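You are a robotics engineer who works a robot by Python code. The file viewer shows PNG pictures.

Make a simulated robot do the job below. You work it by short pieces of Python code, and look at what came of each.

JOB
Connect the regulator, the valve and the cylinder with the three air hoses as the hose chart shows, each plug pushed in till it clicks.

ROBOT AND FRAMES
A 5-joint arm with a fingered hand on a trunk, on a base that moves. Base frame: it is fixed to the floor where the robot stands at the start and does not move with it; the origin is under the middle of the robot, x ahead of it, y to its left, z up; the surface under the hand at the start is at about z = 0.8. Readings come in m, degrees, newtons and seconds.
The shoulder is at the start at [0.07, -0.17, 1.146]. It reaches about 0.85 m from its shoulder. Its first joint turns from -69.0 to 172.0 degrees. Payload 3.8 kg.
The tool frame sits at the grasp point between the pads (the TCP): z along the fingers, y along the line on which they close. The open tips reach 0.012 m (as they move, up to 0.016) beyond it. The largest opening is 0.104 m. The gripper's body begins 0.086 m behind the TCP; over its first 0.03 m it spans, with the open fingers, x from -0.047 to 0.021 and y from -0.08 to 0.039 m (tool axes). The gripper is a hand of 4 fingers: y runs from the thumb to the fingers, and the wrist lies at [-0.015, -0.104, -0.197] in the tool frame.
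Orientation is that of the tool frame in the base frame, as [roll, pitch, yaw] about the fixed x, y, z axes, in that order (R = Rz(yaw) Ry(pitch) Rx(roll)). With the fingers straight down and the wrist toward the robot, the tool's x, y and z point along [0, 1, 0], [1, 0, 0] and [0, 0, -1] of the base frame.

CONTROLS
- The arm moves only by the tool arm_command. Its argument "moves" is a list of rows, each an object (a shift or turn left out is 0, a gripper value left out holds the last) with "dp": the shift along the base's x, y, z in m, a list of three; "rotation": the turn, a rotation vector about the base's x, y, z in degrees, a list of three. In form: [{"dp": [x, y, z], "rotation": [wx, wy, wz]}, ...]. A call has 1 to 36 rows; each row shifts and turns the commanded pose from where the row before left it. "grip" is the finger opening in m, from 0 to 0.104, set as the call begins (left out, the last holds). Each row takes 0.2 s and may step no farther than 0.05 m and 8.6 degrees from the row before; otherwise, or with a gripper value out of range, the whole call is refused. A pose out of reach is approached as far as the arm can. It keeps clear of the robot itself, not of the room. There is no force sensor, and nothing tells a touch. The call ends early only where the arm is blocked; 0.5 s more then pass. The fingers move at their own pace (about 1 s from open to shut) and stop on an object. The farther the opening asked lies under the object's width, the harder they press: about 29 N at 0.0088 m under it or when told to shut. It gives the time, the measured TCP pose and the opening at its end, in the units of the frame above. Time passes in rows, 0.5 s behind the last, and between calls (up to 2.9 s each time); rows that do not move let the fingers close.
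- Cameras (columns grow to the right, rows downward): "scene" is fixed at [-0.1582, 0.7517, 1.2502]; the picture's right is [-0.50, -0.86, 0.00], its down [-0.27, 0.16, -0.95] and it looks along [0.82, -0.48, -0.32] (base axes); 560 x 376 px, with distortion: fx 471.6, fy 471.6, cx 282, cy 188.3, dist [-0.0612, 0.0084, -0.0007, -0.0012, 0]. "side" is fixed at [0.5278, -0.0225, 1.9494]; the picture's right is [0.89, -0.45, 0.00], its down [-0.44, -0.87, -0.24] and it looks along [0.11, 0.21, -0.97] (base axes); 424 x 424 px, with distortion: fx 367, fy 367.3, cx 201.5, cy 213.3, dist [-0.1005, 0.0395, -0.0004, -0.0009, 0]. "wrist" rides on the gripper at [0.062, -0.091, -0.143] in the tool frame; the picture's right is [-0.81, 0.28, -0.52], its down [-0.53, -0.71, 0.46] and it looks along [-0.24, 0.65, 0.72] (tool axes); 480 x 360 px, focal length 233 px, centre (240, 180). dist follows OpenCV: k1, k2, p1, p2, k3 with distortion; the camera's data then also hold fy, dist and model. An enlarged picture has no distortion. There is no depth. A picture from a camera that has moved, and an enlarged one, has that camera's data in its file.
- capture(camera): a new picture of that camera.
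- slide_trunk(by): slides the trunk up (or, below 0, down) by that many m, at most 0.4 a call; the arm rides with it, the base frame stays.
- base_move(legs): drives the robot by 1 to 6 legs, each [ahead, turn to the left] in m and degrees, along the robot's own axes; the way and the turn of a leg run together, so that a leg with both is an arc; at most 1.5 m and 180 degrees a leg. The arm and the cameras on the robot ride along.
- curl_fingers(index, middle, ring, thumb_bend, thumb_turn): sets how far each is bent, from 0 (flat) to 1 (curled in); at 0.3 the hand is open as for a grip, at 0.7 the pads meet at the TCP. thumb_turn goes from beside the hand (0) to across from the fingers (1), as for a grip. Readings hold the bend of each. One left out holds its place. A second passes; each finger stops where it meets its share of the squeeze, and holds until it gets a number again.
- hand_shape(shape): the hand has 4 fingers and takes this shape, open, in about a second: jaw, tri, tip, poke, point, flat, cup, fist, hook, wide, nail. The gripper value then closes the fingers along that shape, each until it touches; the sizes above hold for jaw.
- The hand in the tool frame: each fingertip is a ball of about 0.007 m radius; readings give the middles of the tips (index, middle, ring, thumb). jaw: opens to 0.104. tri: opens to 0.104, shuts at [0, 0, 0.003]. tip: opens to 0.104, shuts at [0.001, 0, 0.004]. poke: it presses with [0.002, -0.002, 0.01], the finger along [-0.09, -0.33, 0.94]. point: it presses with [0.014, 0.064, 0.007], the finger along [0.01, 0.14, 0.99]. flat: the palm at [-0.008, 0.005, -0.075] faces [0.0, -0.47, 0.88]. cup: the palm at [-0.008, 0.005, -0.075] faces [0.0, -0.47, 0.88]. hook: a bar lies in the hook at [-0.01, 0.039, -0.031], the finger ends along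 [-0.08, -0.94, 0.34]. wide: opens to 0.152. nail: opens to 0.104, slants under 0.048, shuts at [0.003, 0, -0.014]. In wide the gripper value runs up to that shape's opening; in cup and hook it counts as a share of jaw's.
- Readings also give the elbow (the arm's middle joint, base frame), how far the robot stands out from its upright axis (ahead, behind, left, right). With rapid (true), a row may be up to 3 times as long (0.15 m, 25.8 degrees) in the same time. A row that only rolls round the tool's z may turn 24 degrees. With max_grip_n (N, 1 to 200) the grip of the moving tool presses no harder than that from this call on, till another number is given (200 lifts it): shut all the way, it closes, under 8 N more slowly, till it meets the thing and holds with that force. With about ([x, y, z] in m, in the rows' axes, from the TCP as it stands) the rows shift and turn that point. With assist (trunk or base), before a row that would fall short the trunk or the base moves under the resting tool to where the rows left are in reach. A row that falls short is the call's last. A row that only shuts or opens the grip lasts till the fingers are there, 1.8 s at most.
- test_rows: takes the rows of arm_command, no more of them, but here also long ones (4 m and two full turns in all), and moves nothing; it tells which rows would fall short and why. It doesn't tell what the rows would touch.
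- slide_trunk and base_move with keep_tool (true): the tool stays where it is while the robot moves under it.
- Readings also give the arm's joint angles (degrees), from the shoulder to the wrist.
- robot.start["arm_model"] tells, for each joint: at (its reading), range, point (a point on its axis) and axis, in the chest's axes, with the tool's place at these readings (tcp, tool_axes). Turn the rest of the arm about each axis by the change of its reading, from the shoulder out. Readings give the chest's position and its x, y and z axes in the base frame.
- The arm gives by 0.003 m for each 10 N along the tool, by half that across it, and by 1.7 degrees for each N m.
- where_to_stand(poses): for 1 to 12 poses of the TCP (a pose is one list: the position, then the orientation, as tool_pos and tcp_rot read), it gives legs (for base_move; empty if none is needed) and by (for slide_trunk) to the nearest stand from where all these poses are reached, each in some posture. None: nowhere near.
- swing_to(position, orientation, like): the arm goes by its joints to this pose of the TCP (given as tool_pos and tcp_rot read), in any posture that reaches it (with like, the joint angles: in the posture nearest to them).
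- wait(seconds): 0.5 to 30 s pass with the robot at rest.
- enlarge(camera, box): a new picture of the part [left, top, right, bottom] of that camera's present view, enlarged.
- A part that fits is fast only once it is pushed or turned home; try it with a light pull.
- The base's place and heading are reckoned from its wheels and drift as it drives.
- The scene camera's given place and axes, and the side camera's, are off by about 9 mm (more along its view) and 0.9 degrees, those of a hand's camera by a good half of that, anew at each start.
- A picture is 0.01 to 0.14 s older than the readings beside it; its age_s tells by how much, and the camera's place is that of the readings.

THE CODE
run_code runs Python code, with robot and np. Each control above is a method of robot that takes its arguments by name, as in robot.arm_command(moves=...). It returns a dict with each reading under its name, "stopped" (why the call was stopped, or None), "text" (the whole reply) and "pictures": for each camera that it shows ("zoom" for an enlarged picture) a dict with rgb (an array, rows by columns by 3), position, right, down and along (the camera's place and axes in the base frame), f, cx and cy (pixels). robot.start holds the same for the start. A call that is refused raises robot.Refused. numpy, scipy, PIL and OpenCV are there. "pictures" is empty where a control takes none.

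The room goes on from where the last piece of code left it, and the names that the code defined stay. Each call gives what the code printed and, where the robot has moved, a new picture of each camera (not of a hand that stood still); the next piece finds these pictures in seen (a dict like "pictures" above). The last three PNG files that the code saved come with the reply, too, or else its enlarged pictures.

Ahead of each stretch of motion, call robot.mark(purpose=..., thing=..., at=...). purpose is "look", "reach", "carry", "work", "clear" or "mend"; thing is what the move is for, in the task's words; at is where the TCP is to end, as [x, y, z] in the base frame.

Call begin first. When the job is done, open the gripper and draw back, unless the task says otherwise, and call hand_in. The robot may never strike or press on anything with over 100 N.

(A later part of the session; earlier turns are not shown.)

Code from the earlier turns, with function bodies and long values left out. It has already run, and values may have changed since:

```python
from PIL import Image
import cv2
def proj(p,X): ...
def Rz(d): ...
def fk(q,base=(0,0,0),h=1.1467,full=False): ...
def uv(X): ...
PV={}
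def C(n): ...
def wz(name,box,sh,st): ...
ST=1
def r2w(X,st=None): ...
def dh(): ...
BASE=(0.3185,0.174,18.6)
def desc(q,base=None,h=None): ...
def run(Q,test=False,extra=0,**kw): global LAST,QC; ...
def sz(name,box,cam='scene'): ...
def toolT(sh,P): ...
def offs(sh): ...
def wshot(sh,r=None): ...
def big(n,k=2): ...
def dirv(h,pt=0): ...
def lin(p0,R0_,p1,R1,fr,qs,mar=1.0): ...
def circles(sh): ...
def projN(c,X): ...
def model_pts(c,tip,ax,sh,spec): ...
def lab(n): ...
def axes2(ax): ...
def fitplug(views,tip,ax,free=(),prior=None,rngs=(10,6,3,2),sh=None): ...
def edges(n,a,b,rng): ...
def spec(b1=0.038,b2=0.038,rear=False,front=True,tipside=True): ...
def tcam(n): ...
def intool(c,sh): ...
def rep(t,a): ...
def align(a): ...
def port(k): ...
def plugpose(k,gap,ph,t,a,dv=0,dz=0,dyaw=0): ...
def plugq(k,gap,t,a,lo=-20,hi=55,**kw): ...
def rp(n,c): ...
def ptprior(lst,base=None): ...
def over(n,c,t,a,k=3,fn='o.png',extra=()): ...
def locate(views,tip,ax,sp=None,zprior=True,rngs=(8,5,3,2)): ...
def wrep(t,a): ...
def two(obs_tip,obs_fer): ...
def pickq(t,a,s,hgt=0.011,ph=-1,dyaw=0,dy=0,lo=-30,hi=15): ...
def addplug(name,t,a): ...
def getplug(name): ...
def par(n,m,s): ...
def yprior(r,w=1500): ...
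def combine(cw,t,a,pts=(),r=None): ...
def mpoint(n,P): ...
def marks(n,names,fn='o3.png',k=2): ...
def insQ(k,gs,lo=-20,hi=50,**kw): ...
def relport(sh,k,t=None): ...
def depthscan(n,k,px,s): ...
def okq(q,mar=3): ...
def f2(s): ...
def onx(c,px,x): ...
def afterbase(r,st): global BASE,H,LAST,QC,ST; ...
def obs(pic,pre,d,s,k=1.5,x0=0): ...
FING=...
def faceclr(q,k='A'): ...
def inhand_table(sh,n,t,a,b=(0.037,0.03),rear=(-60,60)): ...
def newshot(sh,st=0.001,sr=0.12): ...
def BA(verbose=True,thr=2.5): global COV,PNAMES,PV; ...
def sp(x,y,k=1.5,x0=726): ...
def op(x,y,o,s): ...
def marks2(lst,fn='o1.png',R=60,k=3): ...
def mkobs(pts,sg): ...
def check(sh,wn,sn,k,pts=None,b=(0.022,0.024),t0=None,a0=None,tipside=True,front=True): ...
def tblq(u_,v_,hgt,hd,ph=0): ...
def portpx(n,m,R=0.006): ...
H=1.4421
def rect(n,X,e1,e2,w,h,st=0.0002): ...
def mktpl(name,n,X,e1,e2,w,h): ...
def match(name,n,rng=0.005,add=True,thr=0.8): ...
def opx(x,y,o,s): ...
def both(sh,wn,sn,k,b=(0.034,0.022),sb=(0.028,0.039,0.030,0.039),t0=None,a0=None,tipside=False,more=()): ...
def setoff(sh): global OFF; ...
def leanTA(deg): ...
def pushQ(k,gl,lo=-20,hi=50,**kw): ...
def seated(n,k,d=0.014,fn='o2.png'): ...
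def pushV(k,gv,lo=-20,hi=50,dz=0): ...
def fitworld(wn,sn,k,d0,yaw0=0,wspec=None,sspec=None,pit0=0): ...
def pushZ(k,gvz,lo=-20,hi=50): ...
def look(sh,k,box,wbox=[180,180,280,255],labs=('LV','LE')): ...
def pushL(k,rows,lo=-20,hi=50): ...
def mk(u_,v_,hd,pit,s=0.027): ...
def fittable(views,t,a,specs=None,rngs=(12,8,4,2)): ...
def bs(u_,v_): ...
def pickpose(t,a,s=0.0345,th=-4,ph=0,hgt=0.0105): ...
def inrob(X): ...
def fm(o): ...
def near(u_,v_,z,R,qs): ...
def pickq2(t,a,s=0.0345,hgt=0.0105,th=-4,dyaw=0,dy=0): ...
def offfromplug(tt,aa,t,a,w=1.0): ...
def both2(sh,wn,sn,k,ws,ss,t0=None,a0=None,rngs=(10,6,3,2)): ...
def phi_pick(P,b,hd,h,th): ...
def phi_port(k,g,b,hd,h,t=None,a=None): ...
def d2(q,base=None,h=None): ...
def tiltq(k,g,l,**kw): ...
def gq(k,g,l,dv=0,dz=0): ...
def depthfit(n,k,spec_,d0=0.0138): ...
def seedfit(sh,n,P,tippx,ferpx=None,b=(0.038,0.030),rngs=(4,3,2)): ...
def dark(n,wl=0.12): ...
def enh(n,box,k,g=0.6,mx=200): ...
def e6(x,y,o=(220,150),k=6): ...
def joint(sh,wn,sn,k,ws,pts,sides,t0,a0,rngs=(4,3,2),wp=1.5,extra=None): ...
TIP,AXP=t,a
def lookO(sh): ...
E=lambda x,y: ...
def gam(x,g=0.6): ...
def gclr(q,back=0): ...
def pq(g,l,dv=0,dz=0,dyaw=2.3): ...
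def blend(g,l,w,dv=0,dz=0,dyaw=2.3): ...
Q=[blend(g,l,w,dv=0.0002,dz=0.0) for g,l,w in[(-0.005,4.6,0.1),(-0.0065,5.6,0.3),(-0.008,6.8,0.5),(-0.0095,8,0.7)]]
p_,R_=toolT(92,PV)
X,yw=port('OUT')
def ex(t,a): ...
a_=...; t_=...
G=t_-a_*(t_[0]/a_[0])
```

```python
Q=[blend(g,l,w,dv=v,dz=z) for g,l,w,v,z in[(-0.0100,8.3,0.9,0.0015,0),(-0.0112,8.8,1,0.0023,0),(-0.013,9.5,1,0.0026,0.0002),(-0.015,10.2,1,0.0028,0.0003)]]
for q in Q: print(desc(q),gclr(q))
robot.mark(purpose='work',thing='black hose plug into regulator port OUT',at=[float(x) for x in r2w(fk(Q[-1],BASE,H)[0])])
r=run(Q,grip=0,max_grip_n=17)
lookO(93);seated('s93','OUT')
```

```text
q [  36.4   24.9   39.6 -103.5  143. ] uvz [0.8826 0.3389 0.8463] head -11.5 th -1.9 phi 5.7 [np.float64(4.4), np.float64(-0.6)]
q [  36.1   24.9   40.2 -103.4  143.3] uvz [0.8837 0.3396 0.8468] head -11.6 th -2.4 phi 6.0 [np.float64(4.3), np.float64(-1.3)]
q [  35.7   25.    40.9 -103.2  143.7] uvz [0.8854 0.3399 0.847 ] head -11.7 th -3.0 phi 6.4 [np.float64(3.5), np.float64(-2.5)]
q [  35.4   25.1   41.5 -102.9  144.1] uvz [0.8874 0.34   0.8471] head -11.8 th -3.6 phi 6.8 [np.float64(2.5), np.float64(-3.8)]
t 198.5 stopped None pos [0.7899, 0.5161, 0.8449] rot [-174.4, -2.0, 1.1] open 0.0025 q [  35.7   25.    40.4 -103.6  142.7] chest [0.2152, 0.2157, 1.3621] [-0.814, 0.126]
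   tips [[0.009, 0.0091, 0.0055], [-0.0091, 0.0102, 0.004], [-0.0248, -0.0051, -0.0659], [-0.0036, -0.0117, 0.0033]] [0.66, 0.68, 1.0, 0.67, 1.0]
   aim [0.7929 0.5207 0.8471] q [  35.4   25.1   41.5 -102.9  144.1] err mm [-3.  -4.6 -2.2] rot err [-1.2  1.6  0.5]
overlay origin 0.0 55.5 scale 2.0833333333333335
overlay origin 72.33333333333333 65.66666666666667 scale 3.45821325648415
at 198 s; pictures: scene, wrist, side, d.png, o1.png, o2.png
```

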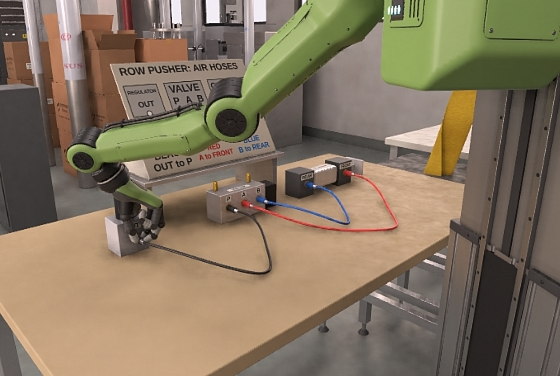

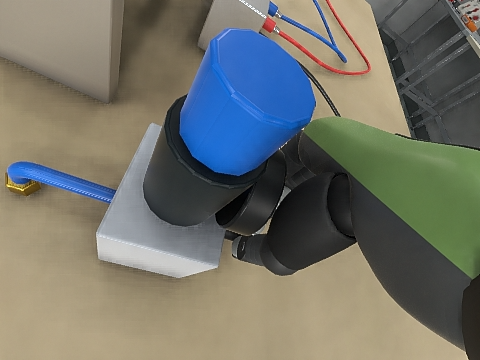

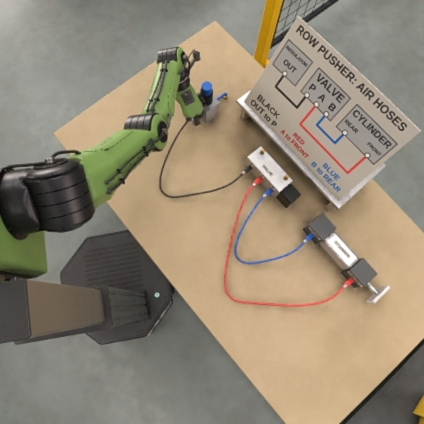

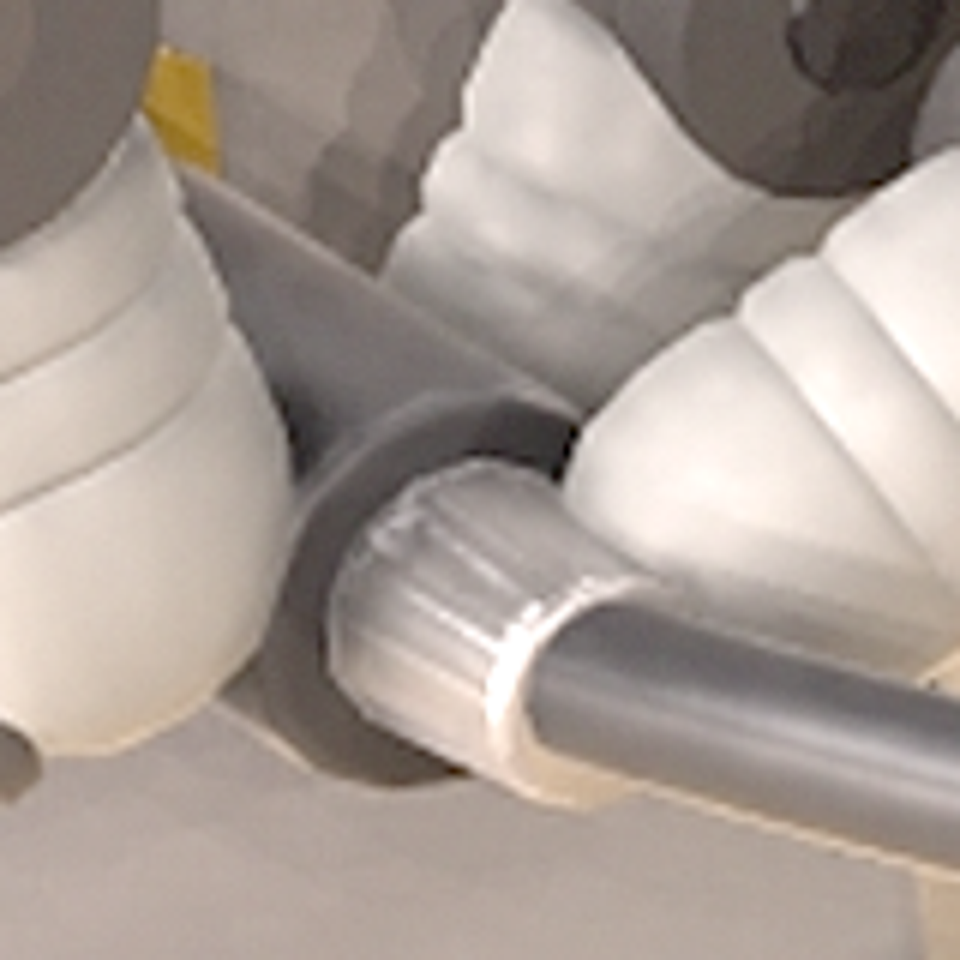

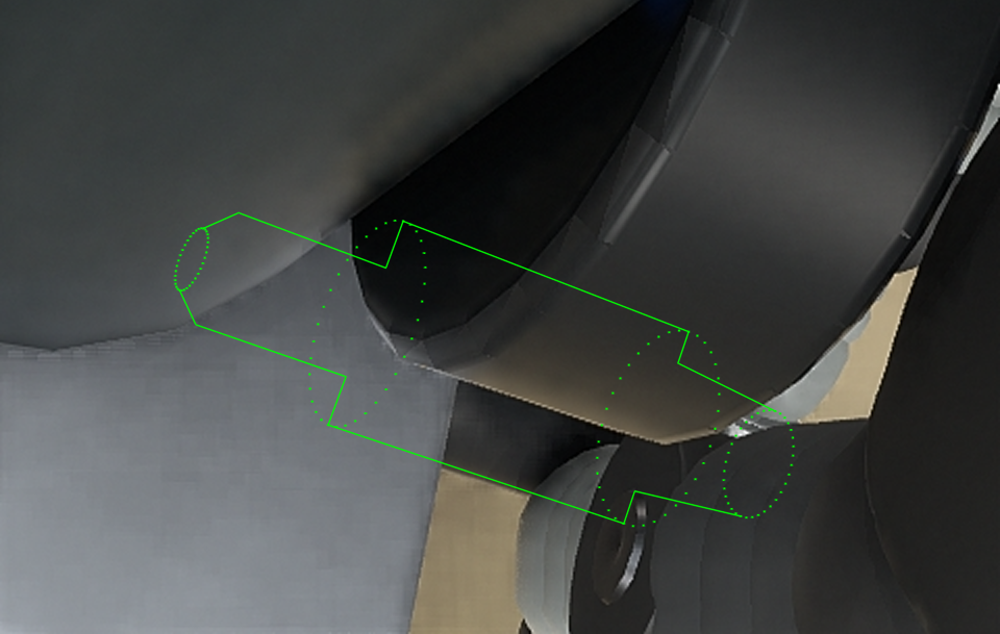

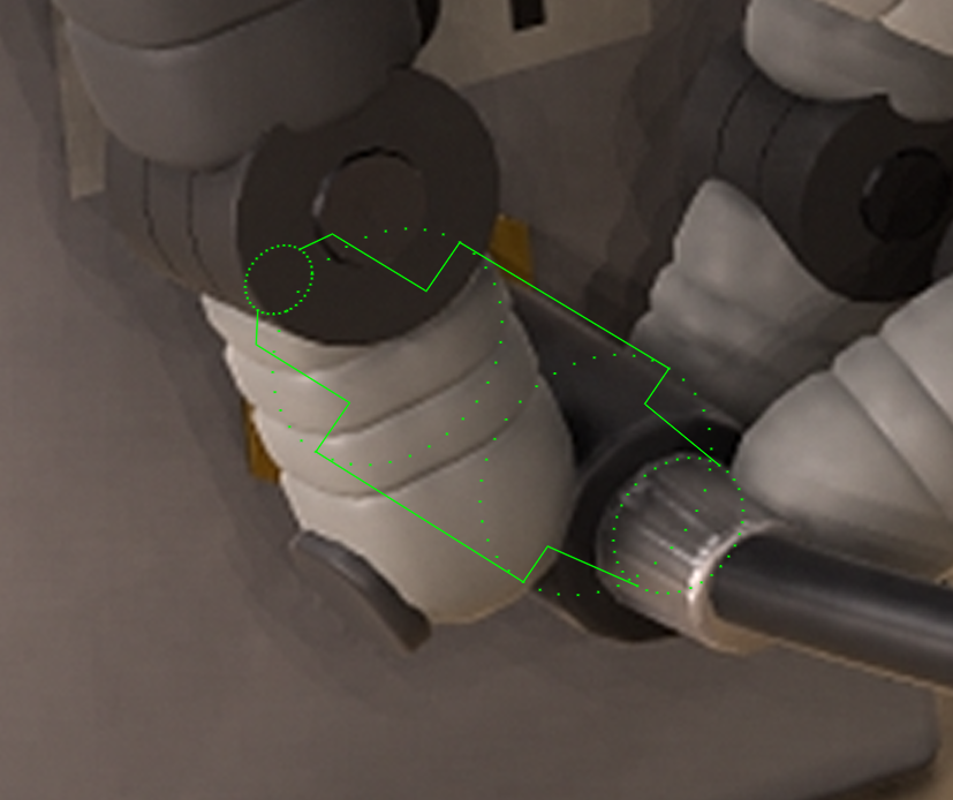

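```python
Image.open('c.png').save('c2.png')
Image.fromarray(gam(big('s93',2),0.6)).save('d2.png')
X,yw=port('OUT');c=C('s93')
for nm,d in dict(u=dirv(yw),v=dirv(yw+90),z=np.array([0,0,1.])).items():
    P0=X-dirv(yw)*0.04;print(nm,(proj(c,P0+d*0.001)-proj(c,P0))*6)
for sh,pts in[(90,[(780,775),(617,665)]),(91,[(695,745),(527,638)]),(92,[(668,695),(505,592)]),(93,[(585,695),(428,588)])]:
    c=C(f's{sh}')
    print(sh,[((E(*p)-proj(c,X-dirv(yw)*s_))*6).round(0) for p,s_ in zip(pts,(0.05,0.04))])
```

```text
u [-14.4196  -8.8669]
v [-26.7785   8.3423]
z [ -2.4736 -26.8028]
90 [array([106.,  65.]), array([88., 44.])]
91 [array([21., 35.]), array([-2., 17.])]
92 [array([ -6., -15.]), array([-24., -29.])]
93 [array([-89., -15.]), array([-101.,  -33.])]
at 198 s; pictures: c2.png, d2.png
```

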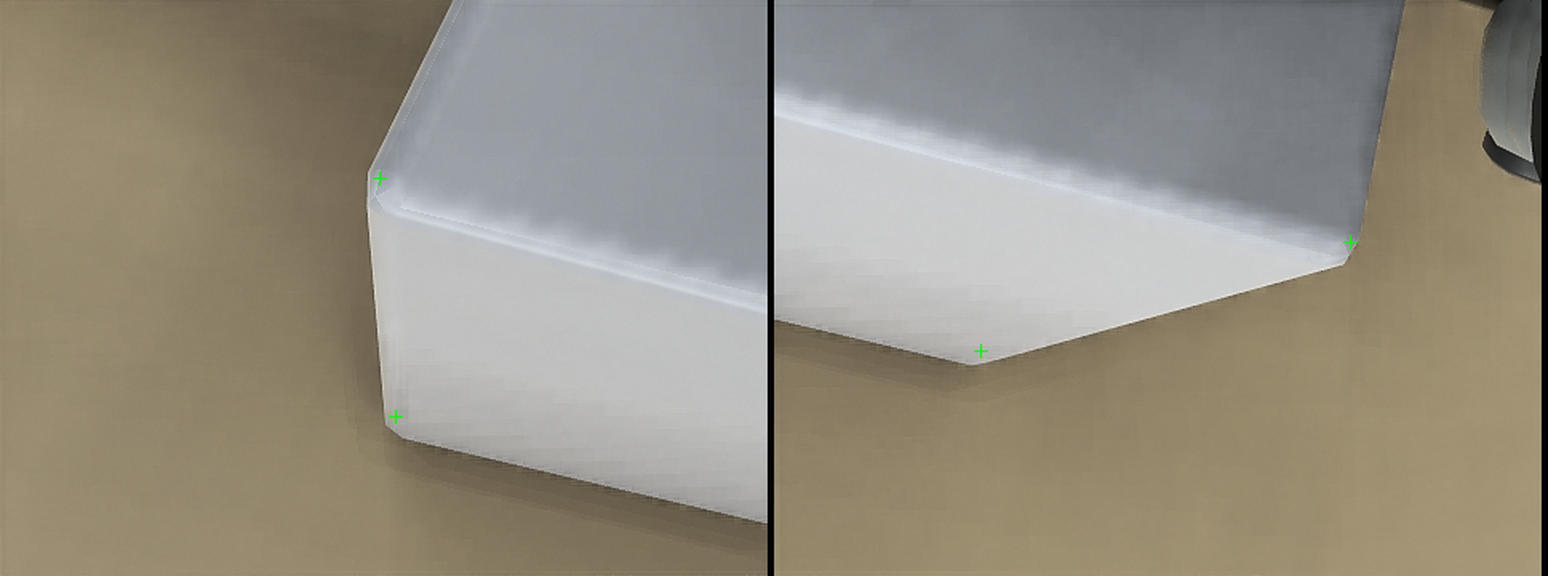

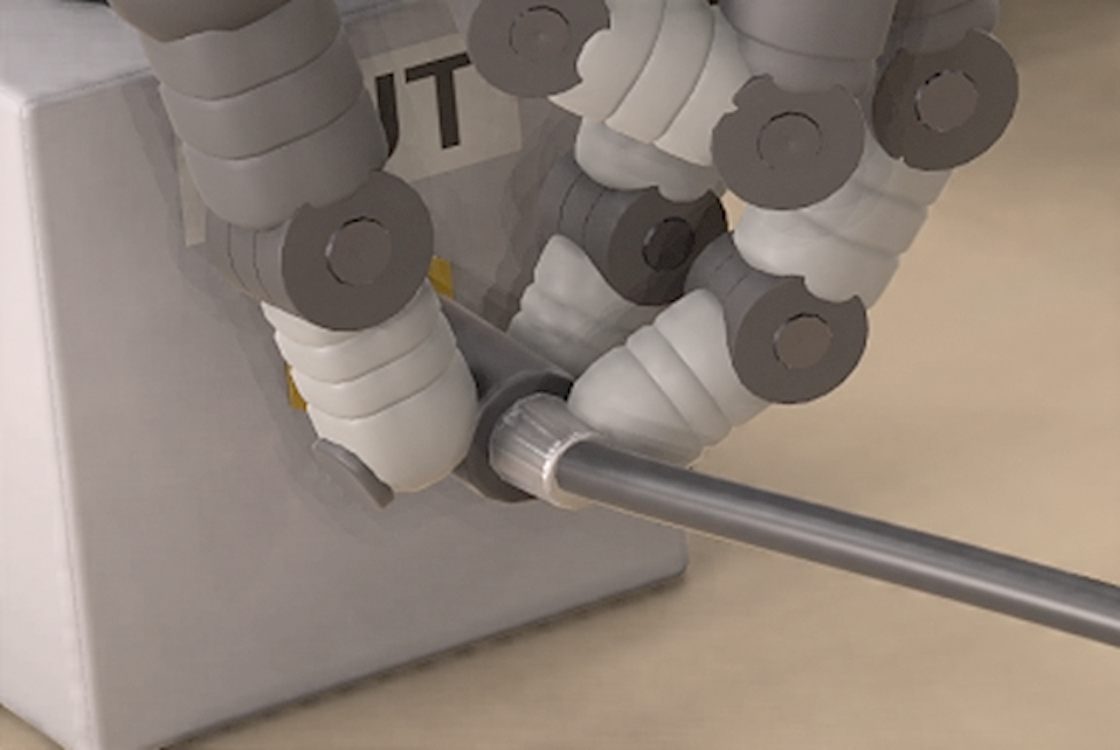

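```python
obs('w93a','reg:',dict(tbl=(367,196),bbl=(385,435)),1.5,k=1.6)
obs('w93b','reg:',dict(tfl=(1351,262),bfl=(972,367)),1.5,k=1.6,x0=774.4)
BA()
print(relport(93,'OUT'),offs(93))
for sh in (90,91,92,93):
    p_,R_=toolT(sh,PV);G=TIP-AXP*(TIP[0]/AXP[0]);print(sh,'grip pt',(Rz(-yw)@(p_+R_@G-X)*1000).round(1))
p_,R_=toolT(93,PV)
def ex(t,a):
    d=Rz(-yw)@(p_+R_@(t-a*0.003)-X);return [(t[0]-TIP[0]+0.0016)*1000*6,d[1]*3000,d[2]*3000]
t3,a3=joint(93,'w93','s93','OUT',[('side','rb',-1,0.0245,0.0295,12)],[(0.05,E(585,695)),(0.04,E(428,588))],[(1,E(200,172)),(1,E(375,275)),(-1,E(225,702)),(-1,E(315,772))],t_,a_,rngs=(14,8,4,2),extra=ex)
G=t3-a3*(t3[0]/a3[0]);print('grip pt rel port',(Rz(-yw)@(p_+R_@G-X)*1000).round(1))
```

```text
cost 325.3 n 820
[ 9.3 -0.1  4.9] (array([-0.0039, -0.0054, -0.0028]), array([-1.3853,  1.6875,  0.6213]))
90 grip pt [-38.5  -2.7  -1.3]
91 grip pt [-34.5  -1.3  -1.3]
92 grip pt [-30.9  -2.2   0.1]
93 grip pt [-26.9  -1.3  -0.3]
median res px 0.5
tip in tool mm [38.1  -9.52  5.95] axis [ 0.9658 -0.2556 -0.0424] yaw -14.8 pitch(z) -2.4 at x=0: [0.   0.56 7.62]
scene res px [ 0.9 -0.1  0.  -0.3  0.2 -1.5 -2.1 -0.8 16.8 -0.1  0.   0.5  0.5]
tip rel. port (in, left, up) mm [12.1  0.1  0.3] axis yaw 3.8 pitch 5.7
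overlay origin 75.66666666666667 66.66666666666667 scale 3.2171581769437
overlay origin 0.0 62.0 scale 2.1551724137931036
grip pt rel port [-27.   -2.5  -3.6]
at 198 s; pictures: fit.png, o2.png, o1.png
```

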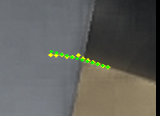

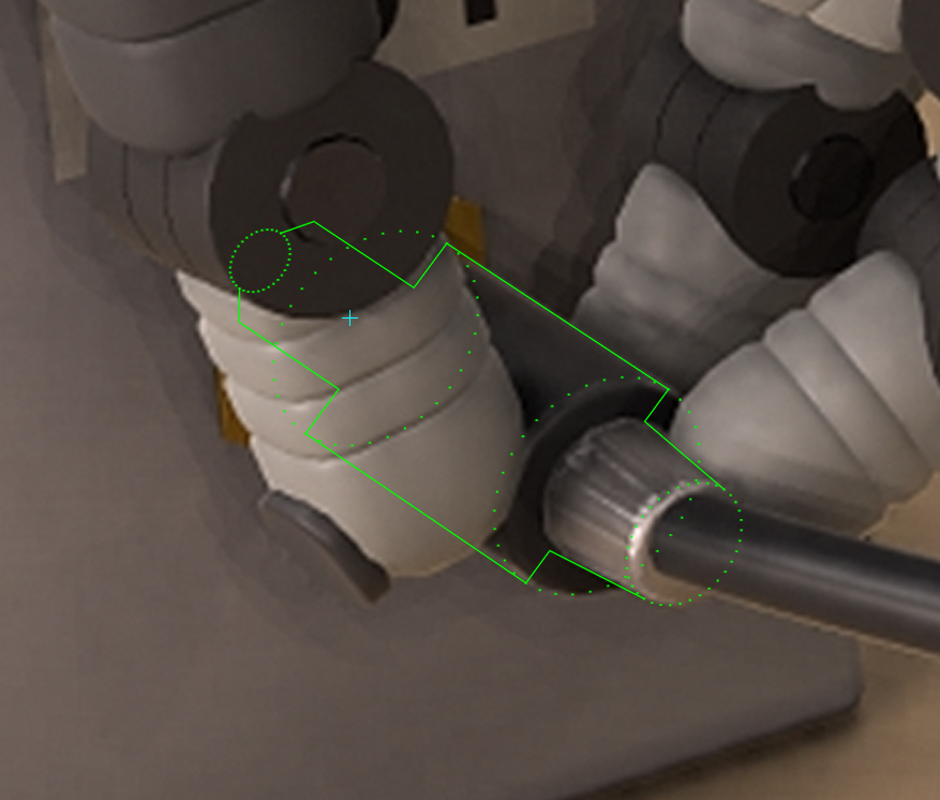

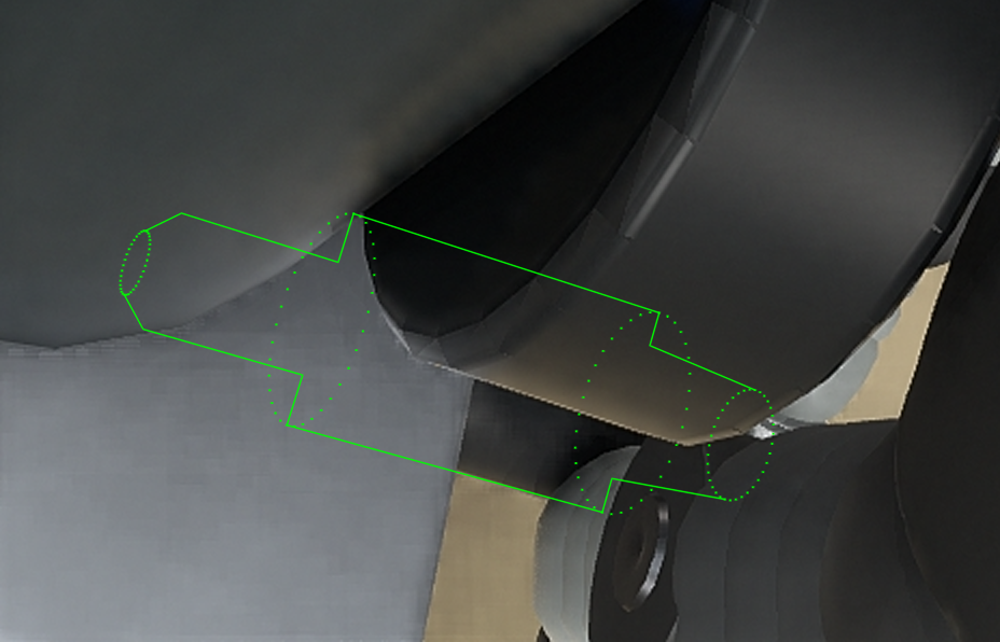

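```python
a=robot.enlarge(camera='wrist',box=[220,110,360,215])['pictures']['zoom']['rgb']
c=robot.enlarge(camera='side',box=[165,65,235,135])['pictures']['zoom']['rgb']
Image.fromarray(gam(a,0.5)).resize((a.shape[1]*2,a.shape[0]*2),Image.LANCZOS).save('a.png')
Image.fromarray(gam(c)).resize((c.shape[1]*2,c.shape[0]*2),Image.LANCZOS).save('c.png')
for sh in (91,92,93):
    p_,R_=toolT(sh,PV)
    print(sh,[ (np.round(uv(p_+R_@np.array(x))*1000,1)) for x in [(0.021,0.02,-0.086),(0.021,0,-0.086),(0.021,-0.02,-0.086),(0.021,-0.05,-0.086)]])
    print('   fingers',[round(float(-(Rz(-yw)@(p_+R_@np.array(c_)-X))[0]-r_)*1000,1) for c_,r_ in FING])
```

```text
91 [array([894.6, 306. , 927. ]), array([898.4, 325.6, 928.3]), array([902.1, 345.3, 929.5]), array([907.6, 374.7, 931.4])]
   fingers [23.1, 22.7, 20.4, 41.6, 42.6, 13.4]
92 [array([893.4, 304.5, 929.1]), array([897.1, 324.1, 930.7]), array([900.9, 343.7, 932.2]), array([906.6, 373. , 934.6])]
   fingers [19.5, 19.8, 18.8, 38.5, 40.7, 13.3]
93 [array([894.8, 304.4, 928.7]), array([898.6, 323.9, 930.6]), array([902.4, 343.5, 932.5]), array([908. , 372.8, 935.4])]
   fingers [15.6, 16.2, 15.9, 34.8, 37.6, 11.1]
at 198 s; pictures: a.png, c.png
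```

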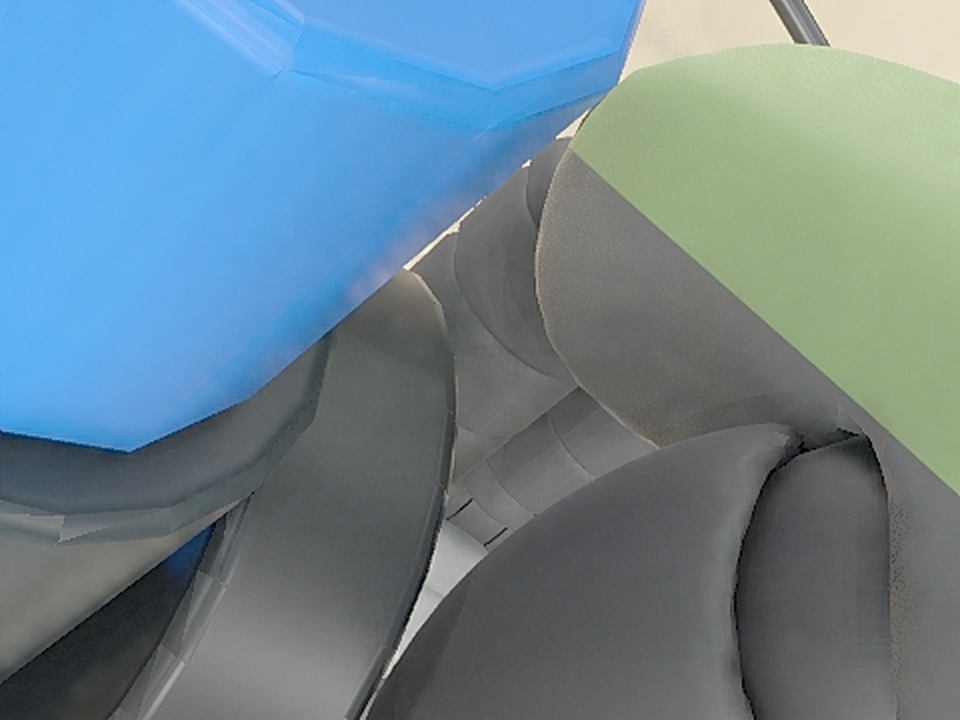

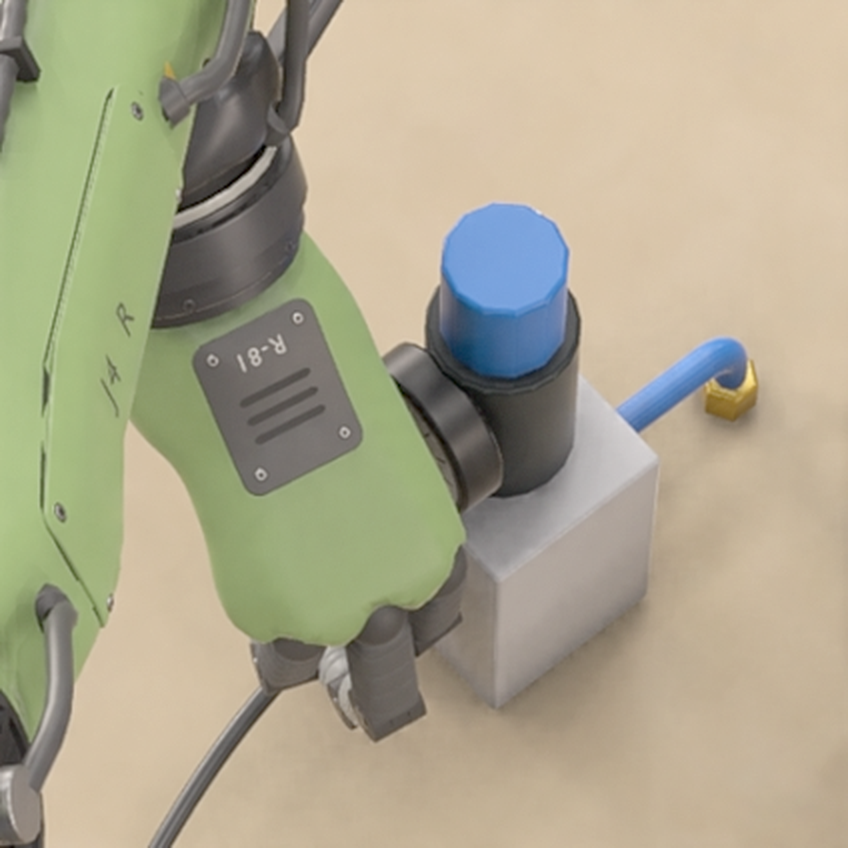

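```python
Q=[blend(g,l,1,dv=v,dz=z) for g,l,v,z in[(-0.0168,10.7,0.0031,0.0008),(-0.0188,11.2,0.0034,0.0011),(-0.0208,11.7,0.0036,0.0013),(-0.0225,12.1,0.0038,0.0013)]]
for q in Q: print(desc(q))
robot.mark(purpose='work',thing='black hose plug into regulator port OUT',at=[float(x) for x in r2w(fk(Q[-1],BASE,H)[0])])
r=run(Q,grip=0,max_grip_n=19)
lookO(94);seated('s94','OUT');Image.open('c.png').save('c2.png');Image.open('d.png').save('d2.png')
```

```text
q [  35.3   25.1   41.9 -102.6  144.4] uvz [0.8892 0.3404 0.8476] head -11.8 th -4.1 phi 7.1
q [  35.2   25.2   42.1 -102.3  144.6] uvz [0.8911 0.3406 0.8479] head -11.9 th -4.5 phi 7.5
q [  35.1   25.3   42.3 -102.   144.8] uvz [0.8931 0.3408 0.8481] head -12.0 th -4.9 phi 7.8
q [  35.    25.4   42.4 -101.6  145. ] uvz [0.8948 0.341  0.8481] head -12.1 th -5.2 phi 8.1
t 199.3 stopped None pos [0.7903, 0.5163, 0.8455] rot [-173.8, -3.2, 0.8] open 0.0018 q [  35.1   25.1   41.4 -103.3  143.7] chest [0.2138, 0.2146, 1.3622] [-0.814, 0.126]
   tips [[0.0112, 0.0084, 0.0045], [-0.0082, 0.0099, 0.0036], [-0.0248, -0.0051, -0.0659], [-0.0035, -0.0123, 0.0028]] [0.66, 0.67, 1.0, 0.68, 1.0]
   aim [0.7999 0.5233 0.8481] q [  35.    25.4   42.4 -101.6  145. ] err mm [-9.6 -7.  -2.6] rot err [-1.9  2.   0.4]
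overlay origin 0.0 55.5 scale 2.0833333333333335
overlay origin 72.33333333333333 65.66666666666667 scale 3.45821325648415
at 199 s; pictures: scene, wrist, side, o2.png, c2.png, d2.png
```

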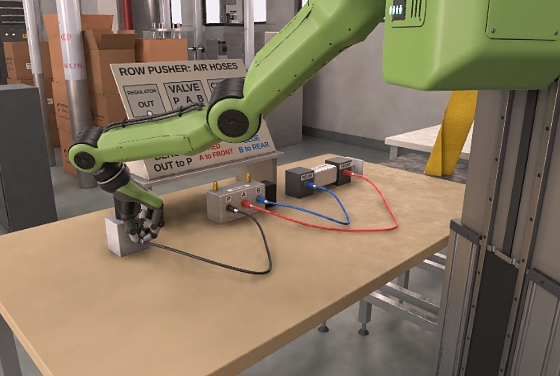

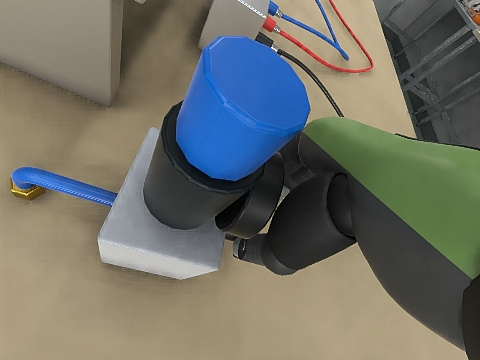

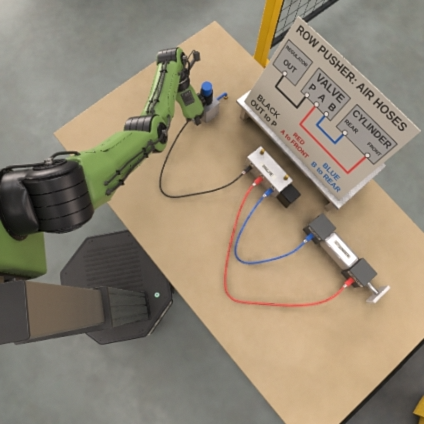

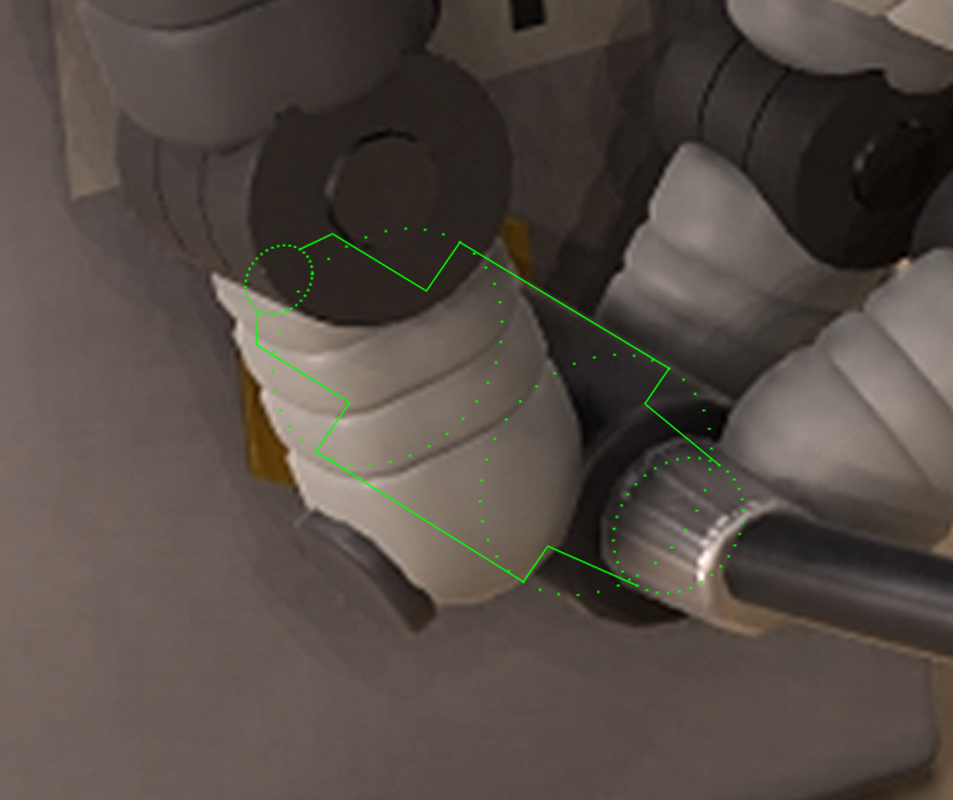

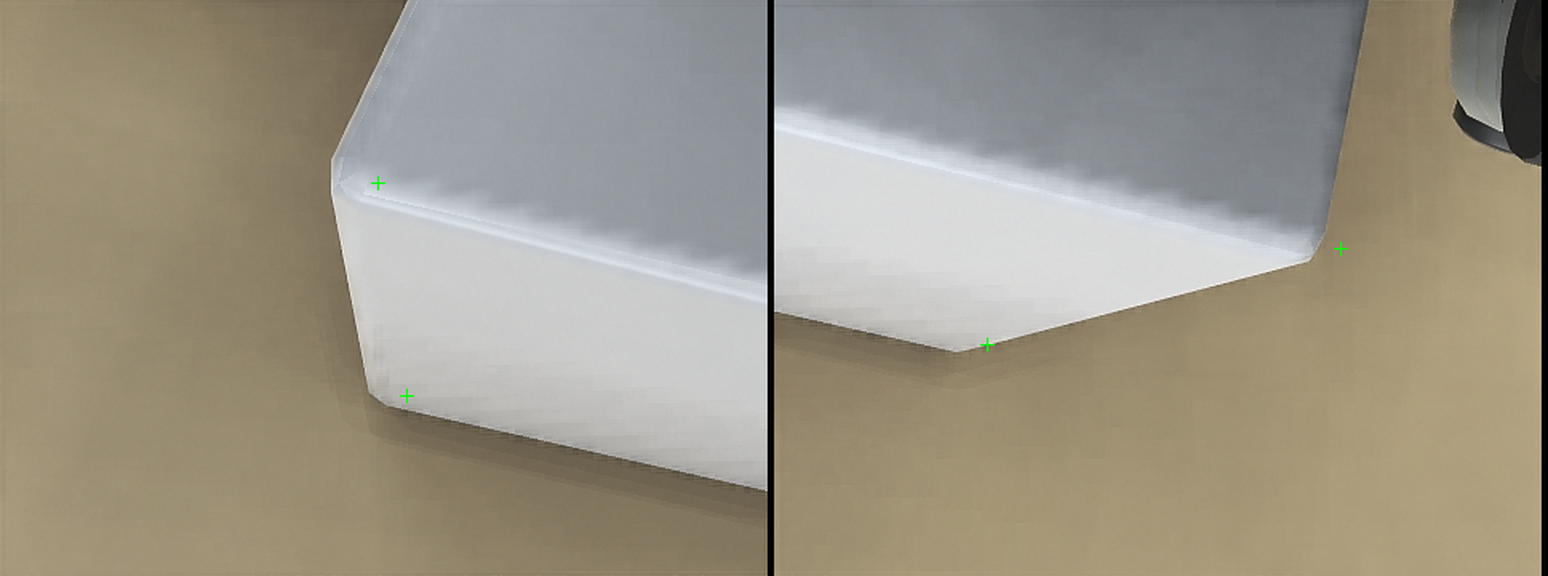

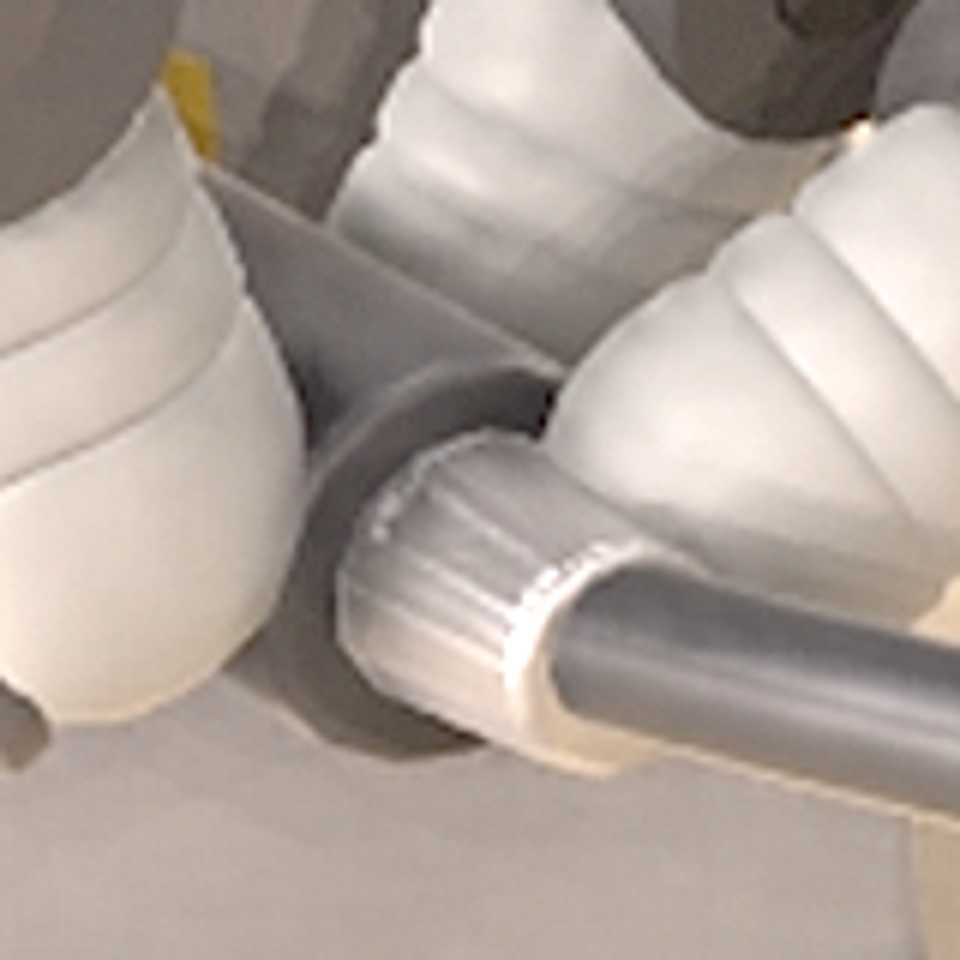

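```python
a=robot.enlarge(camera='wrist',box=[210,130,350,260])['pictures']['zoom']['rgb']
b=robot.enlarge(camera='scene',box=[100,175,175,255])['pictures']['zoom']['rgb']
c=robot.enlarge(camera='side',box=[165,65,235,135])['pictures']['zoom']['rgb']
Image.fromarray(gam(a,0.5)).resize((a.shape[1]*2,a.shape[0]*2),Image.LANCZOS).save('a.png')
Image.fromarray(gam(b)).resize((b.shape[1]*2,b.shape[0]*2),Image.LANCZOS).save('b.png')
Image.fromarray(gam(c)).resize((c.shape[1]*2,c.shape[0]*2),Image.LANCZOS).save('c.png')
obs('w94a','reg:',dict(tbl=(330,186),bbl=(370,403)),1.5,k=1.6)
obs('w94b','reg:',dict(tfl=(1317,259),bfl=(956,353)),1.5,k=1.6,x0=774.4)
BA()
print(relport(94,'OUT'),offs(94))
for sh in (91,92,93,94):
    p_,R_=toolT(sh,PV);G=TIP-AXP*(TIP[0]/AXP[0]);print(sh,'grip pt',(Rz(-yw)@(p_+R_@G-X)*1000).round(1))
    print('   ',[ (np.round(uv(p_+R_@np.array(x))*1000,1)) for x in [(0.021,0,-0.086),(0.021,-0.02,-0.086),(0.021,-0.04,-0.06),(0.021,-0.04,-0.14),(0.062,-0.091,-0.143)]])
```

```text
cost 342.2 n 828
[10.6 -0.9  6.3] (array([-0.0093, -0.0081, -0.0031]), array([-2.0482,  2.1512,  0.3732]))
91 grip pt [-34.5  -1.3  -1.2]
    [array([898.4, 325.6, 928.3]), array([902.1, 345.3, 929.6]), array([905. , 366.7, 904.9]), array([907.3, 361.1, 984.7]), array([957.2, 403.4, 989.2])]
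92 grip pt [-30.8  -2.2   0.1]
    [array([897.1, 324.1, 930.7]), array([900.9, 343.6, 932.3]), array([905.3, 365.2, 908. ]), array([903.4, 359.1, 987.7]), array([953.2, 401. , 995.1])]
93 grip pt [-26.9  -1.3  -0.2]
    [array([898.6, 323.9, 930.7]), array([902.4, 343.5, 932.6]), array([907.5, 365.3, 908.6]), array([903.4, 358.3, 988.2]), array([953. , 400. , 997.4])]
94 grip pt [-25.4  -1.8   0.4]
    [array([898. , 322.8, 931.5]), array([901.9, 342.3, 933.6]), array([907.7, 364.2, 909.9]), array([901.8, 356.8, 989.3]), array([951.6, 398.1, 999.9])]
at 199 s; pictures: a.png, b.png, c.png
```

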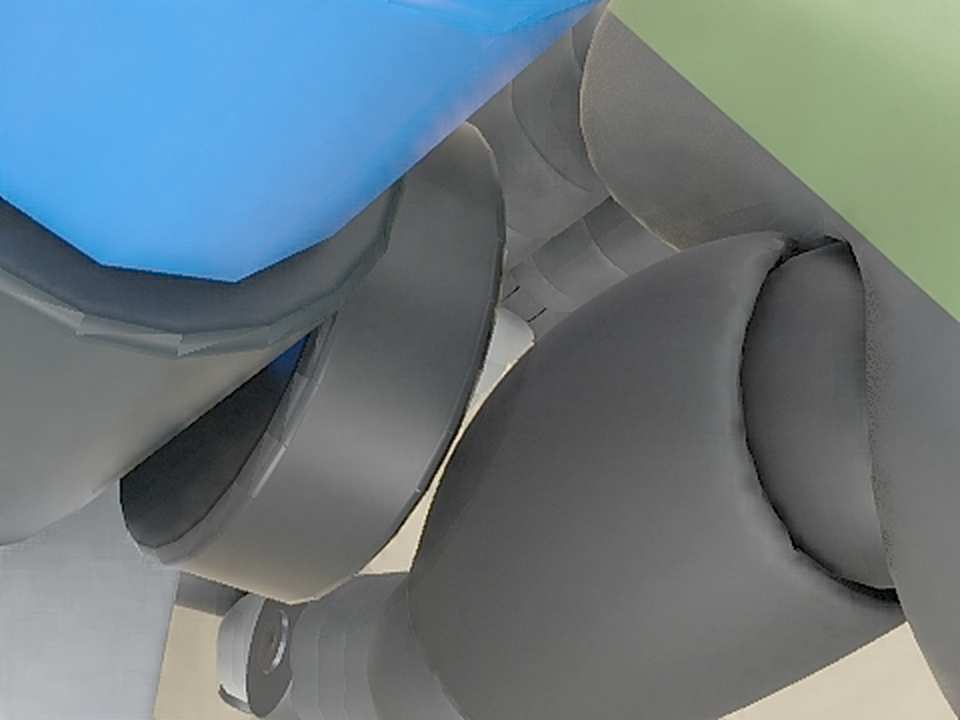

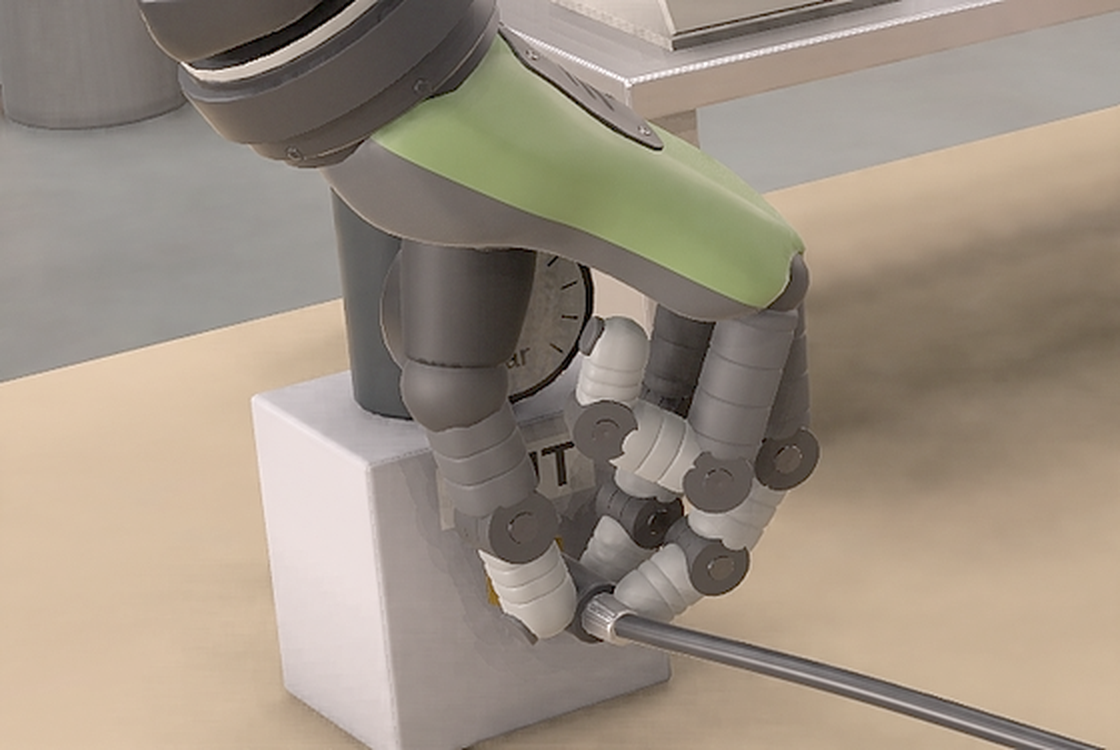

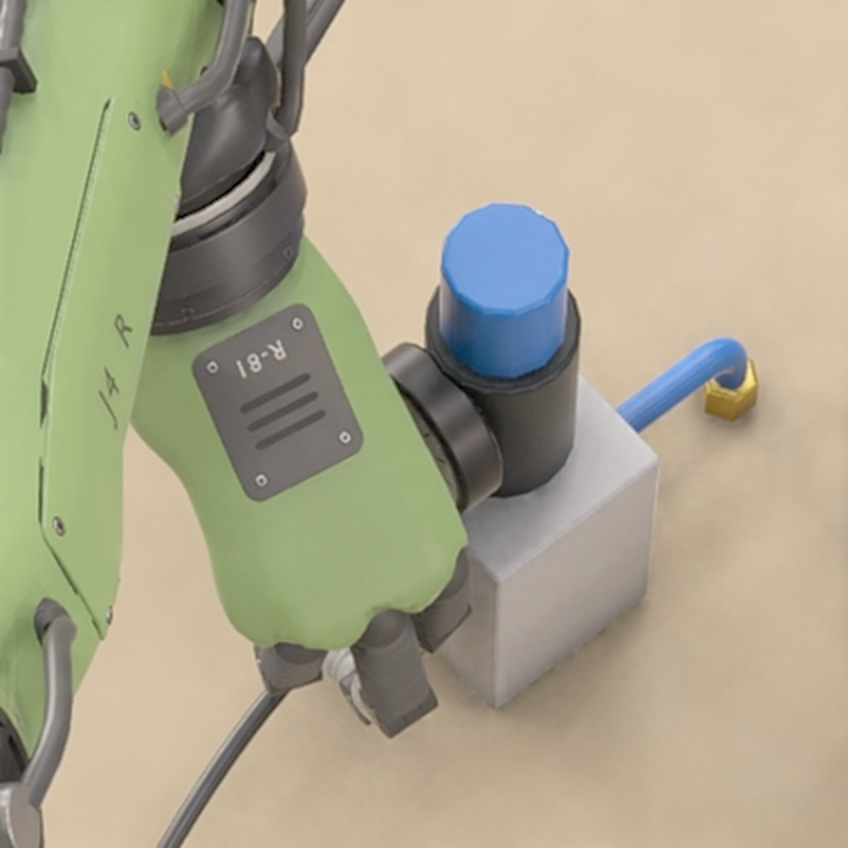

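```python
Image.fromarray(a).save('a0.png')
wz('t94',[240,150,370,280],94,ST)
cw=tcam('t94');im=gam(big('t94',2),0.5).copy()
sz('u94',[100,175,175,255]);cs=intool(C('u94'),94);im2=gam(big('u94',2)).copy()
def dr(im,c,P,col):
    for p in P: cv2.circle(im,tuple(((proj(c,np.array(p))+.5)*2-.5).round().astype(int).tolist()),2,col,-1)
for z,col in[(-0.09,(255,0,0)),(-0.07,(0,255,0)),(-0.05,(255,255,0))]:
    P=[(0.010+0.012*np.cos(t),-0.037+0.012*np.sin(t),z) for t in np.linspace(0,6.28,30)]
    dr(im,cw,P,col);dr(im2,cs,P,col)
Image.fromarray(im).save('a.png');Image.fromarray(im2).save('b.png')
for l in (12,16,20,24,27):
    for dy in (2.3,6):
        try:
            q=blend(-0.014,l,1,dyaw=dy);print(l,dy,desc(q))
        except Exception as e: print(l,dy,'none',e)
```

```text
12 2.3 q [  33.1   25.1   45.5 -103.6  145.7] uvz [0.8863 0.3373 0.8468] head -12.0 th -5.3 phi 7.3
12 6 q [  30.9   25.5   49.2 -103.7  142.7] uvz [0.8866 0.3349 0.8468] head -8.3 th -5.3 phi 7.6
16 2.3 q [  29.3   25.1   52.1 -103.7  148.9] uvz [0.886  0.3372 0.8467] head -12.7 th -8.9 phi 9.3
16 6 q [  27.3   25.5   55.3 -103.4  145.9] uvz [0.8863 0.3348 0.8467] head -9.0 th -8.8 phi 9.5
20 2.3 q [  25.9   25.1   57.8 -103.   152.1] uvz [0.8857 0.3371 0.8466] head -13.6 th -12.1 phi 11.7
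20 6 q [  24.    25.5   60.5 -102.6  149.1] uvz [0.886  0.3346 0.8466] head -9.9 th -12.1 phi 11.8
24 2.3 q [  22.7   25.2   62.7 -101.9  155.4] uvz [0.8855 0.337  0.8465] head -14.9 th -15.2 phi 14.4
24 6 q [  21.    25.6   65.  -101.3  152.4] uvz [0.8857 0.3345 0.8465] head -11.1 th -15.2 phi 14.4
27 2.3 q [  20.5   25.2   65.9 -100.8  157.9] uvz [0.8853 0.3369 0.8463] head -16.0 th -17.2 phi 16.7
27 6 q [  18.9   25.7   68.1 -100.   154.8] uvz [0.8855 0.3344 0.8463] head -12.2 th -17.3 phi 16.5
at 199 s; pictures: a0.png, a.png, b.png
```

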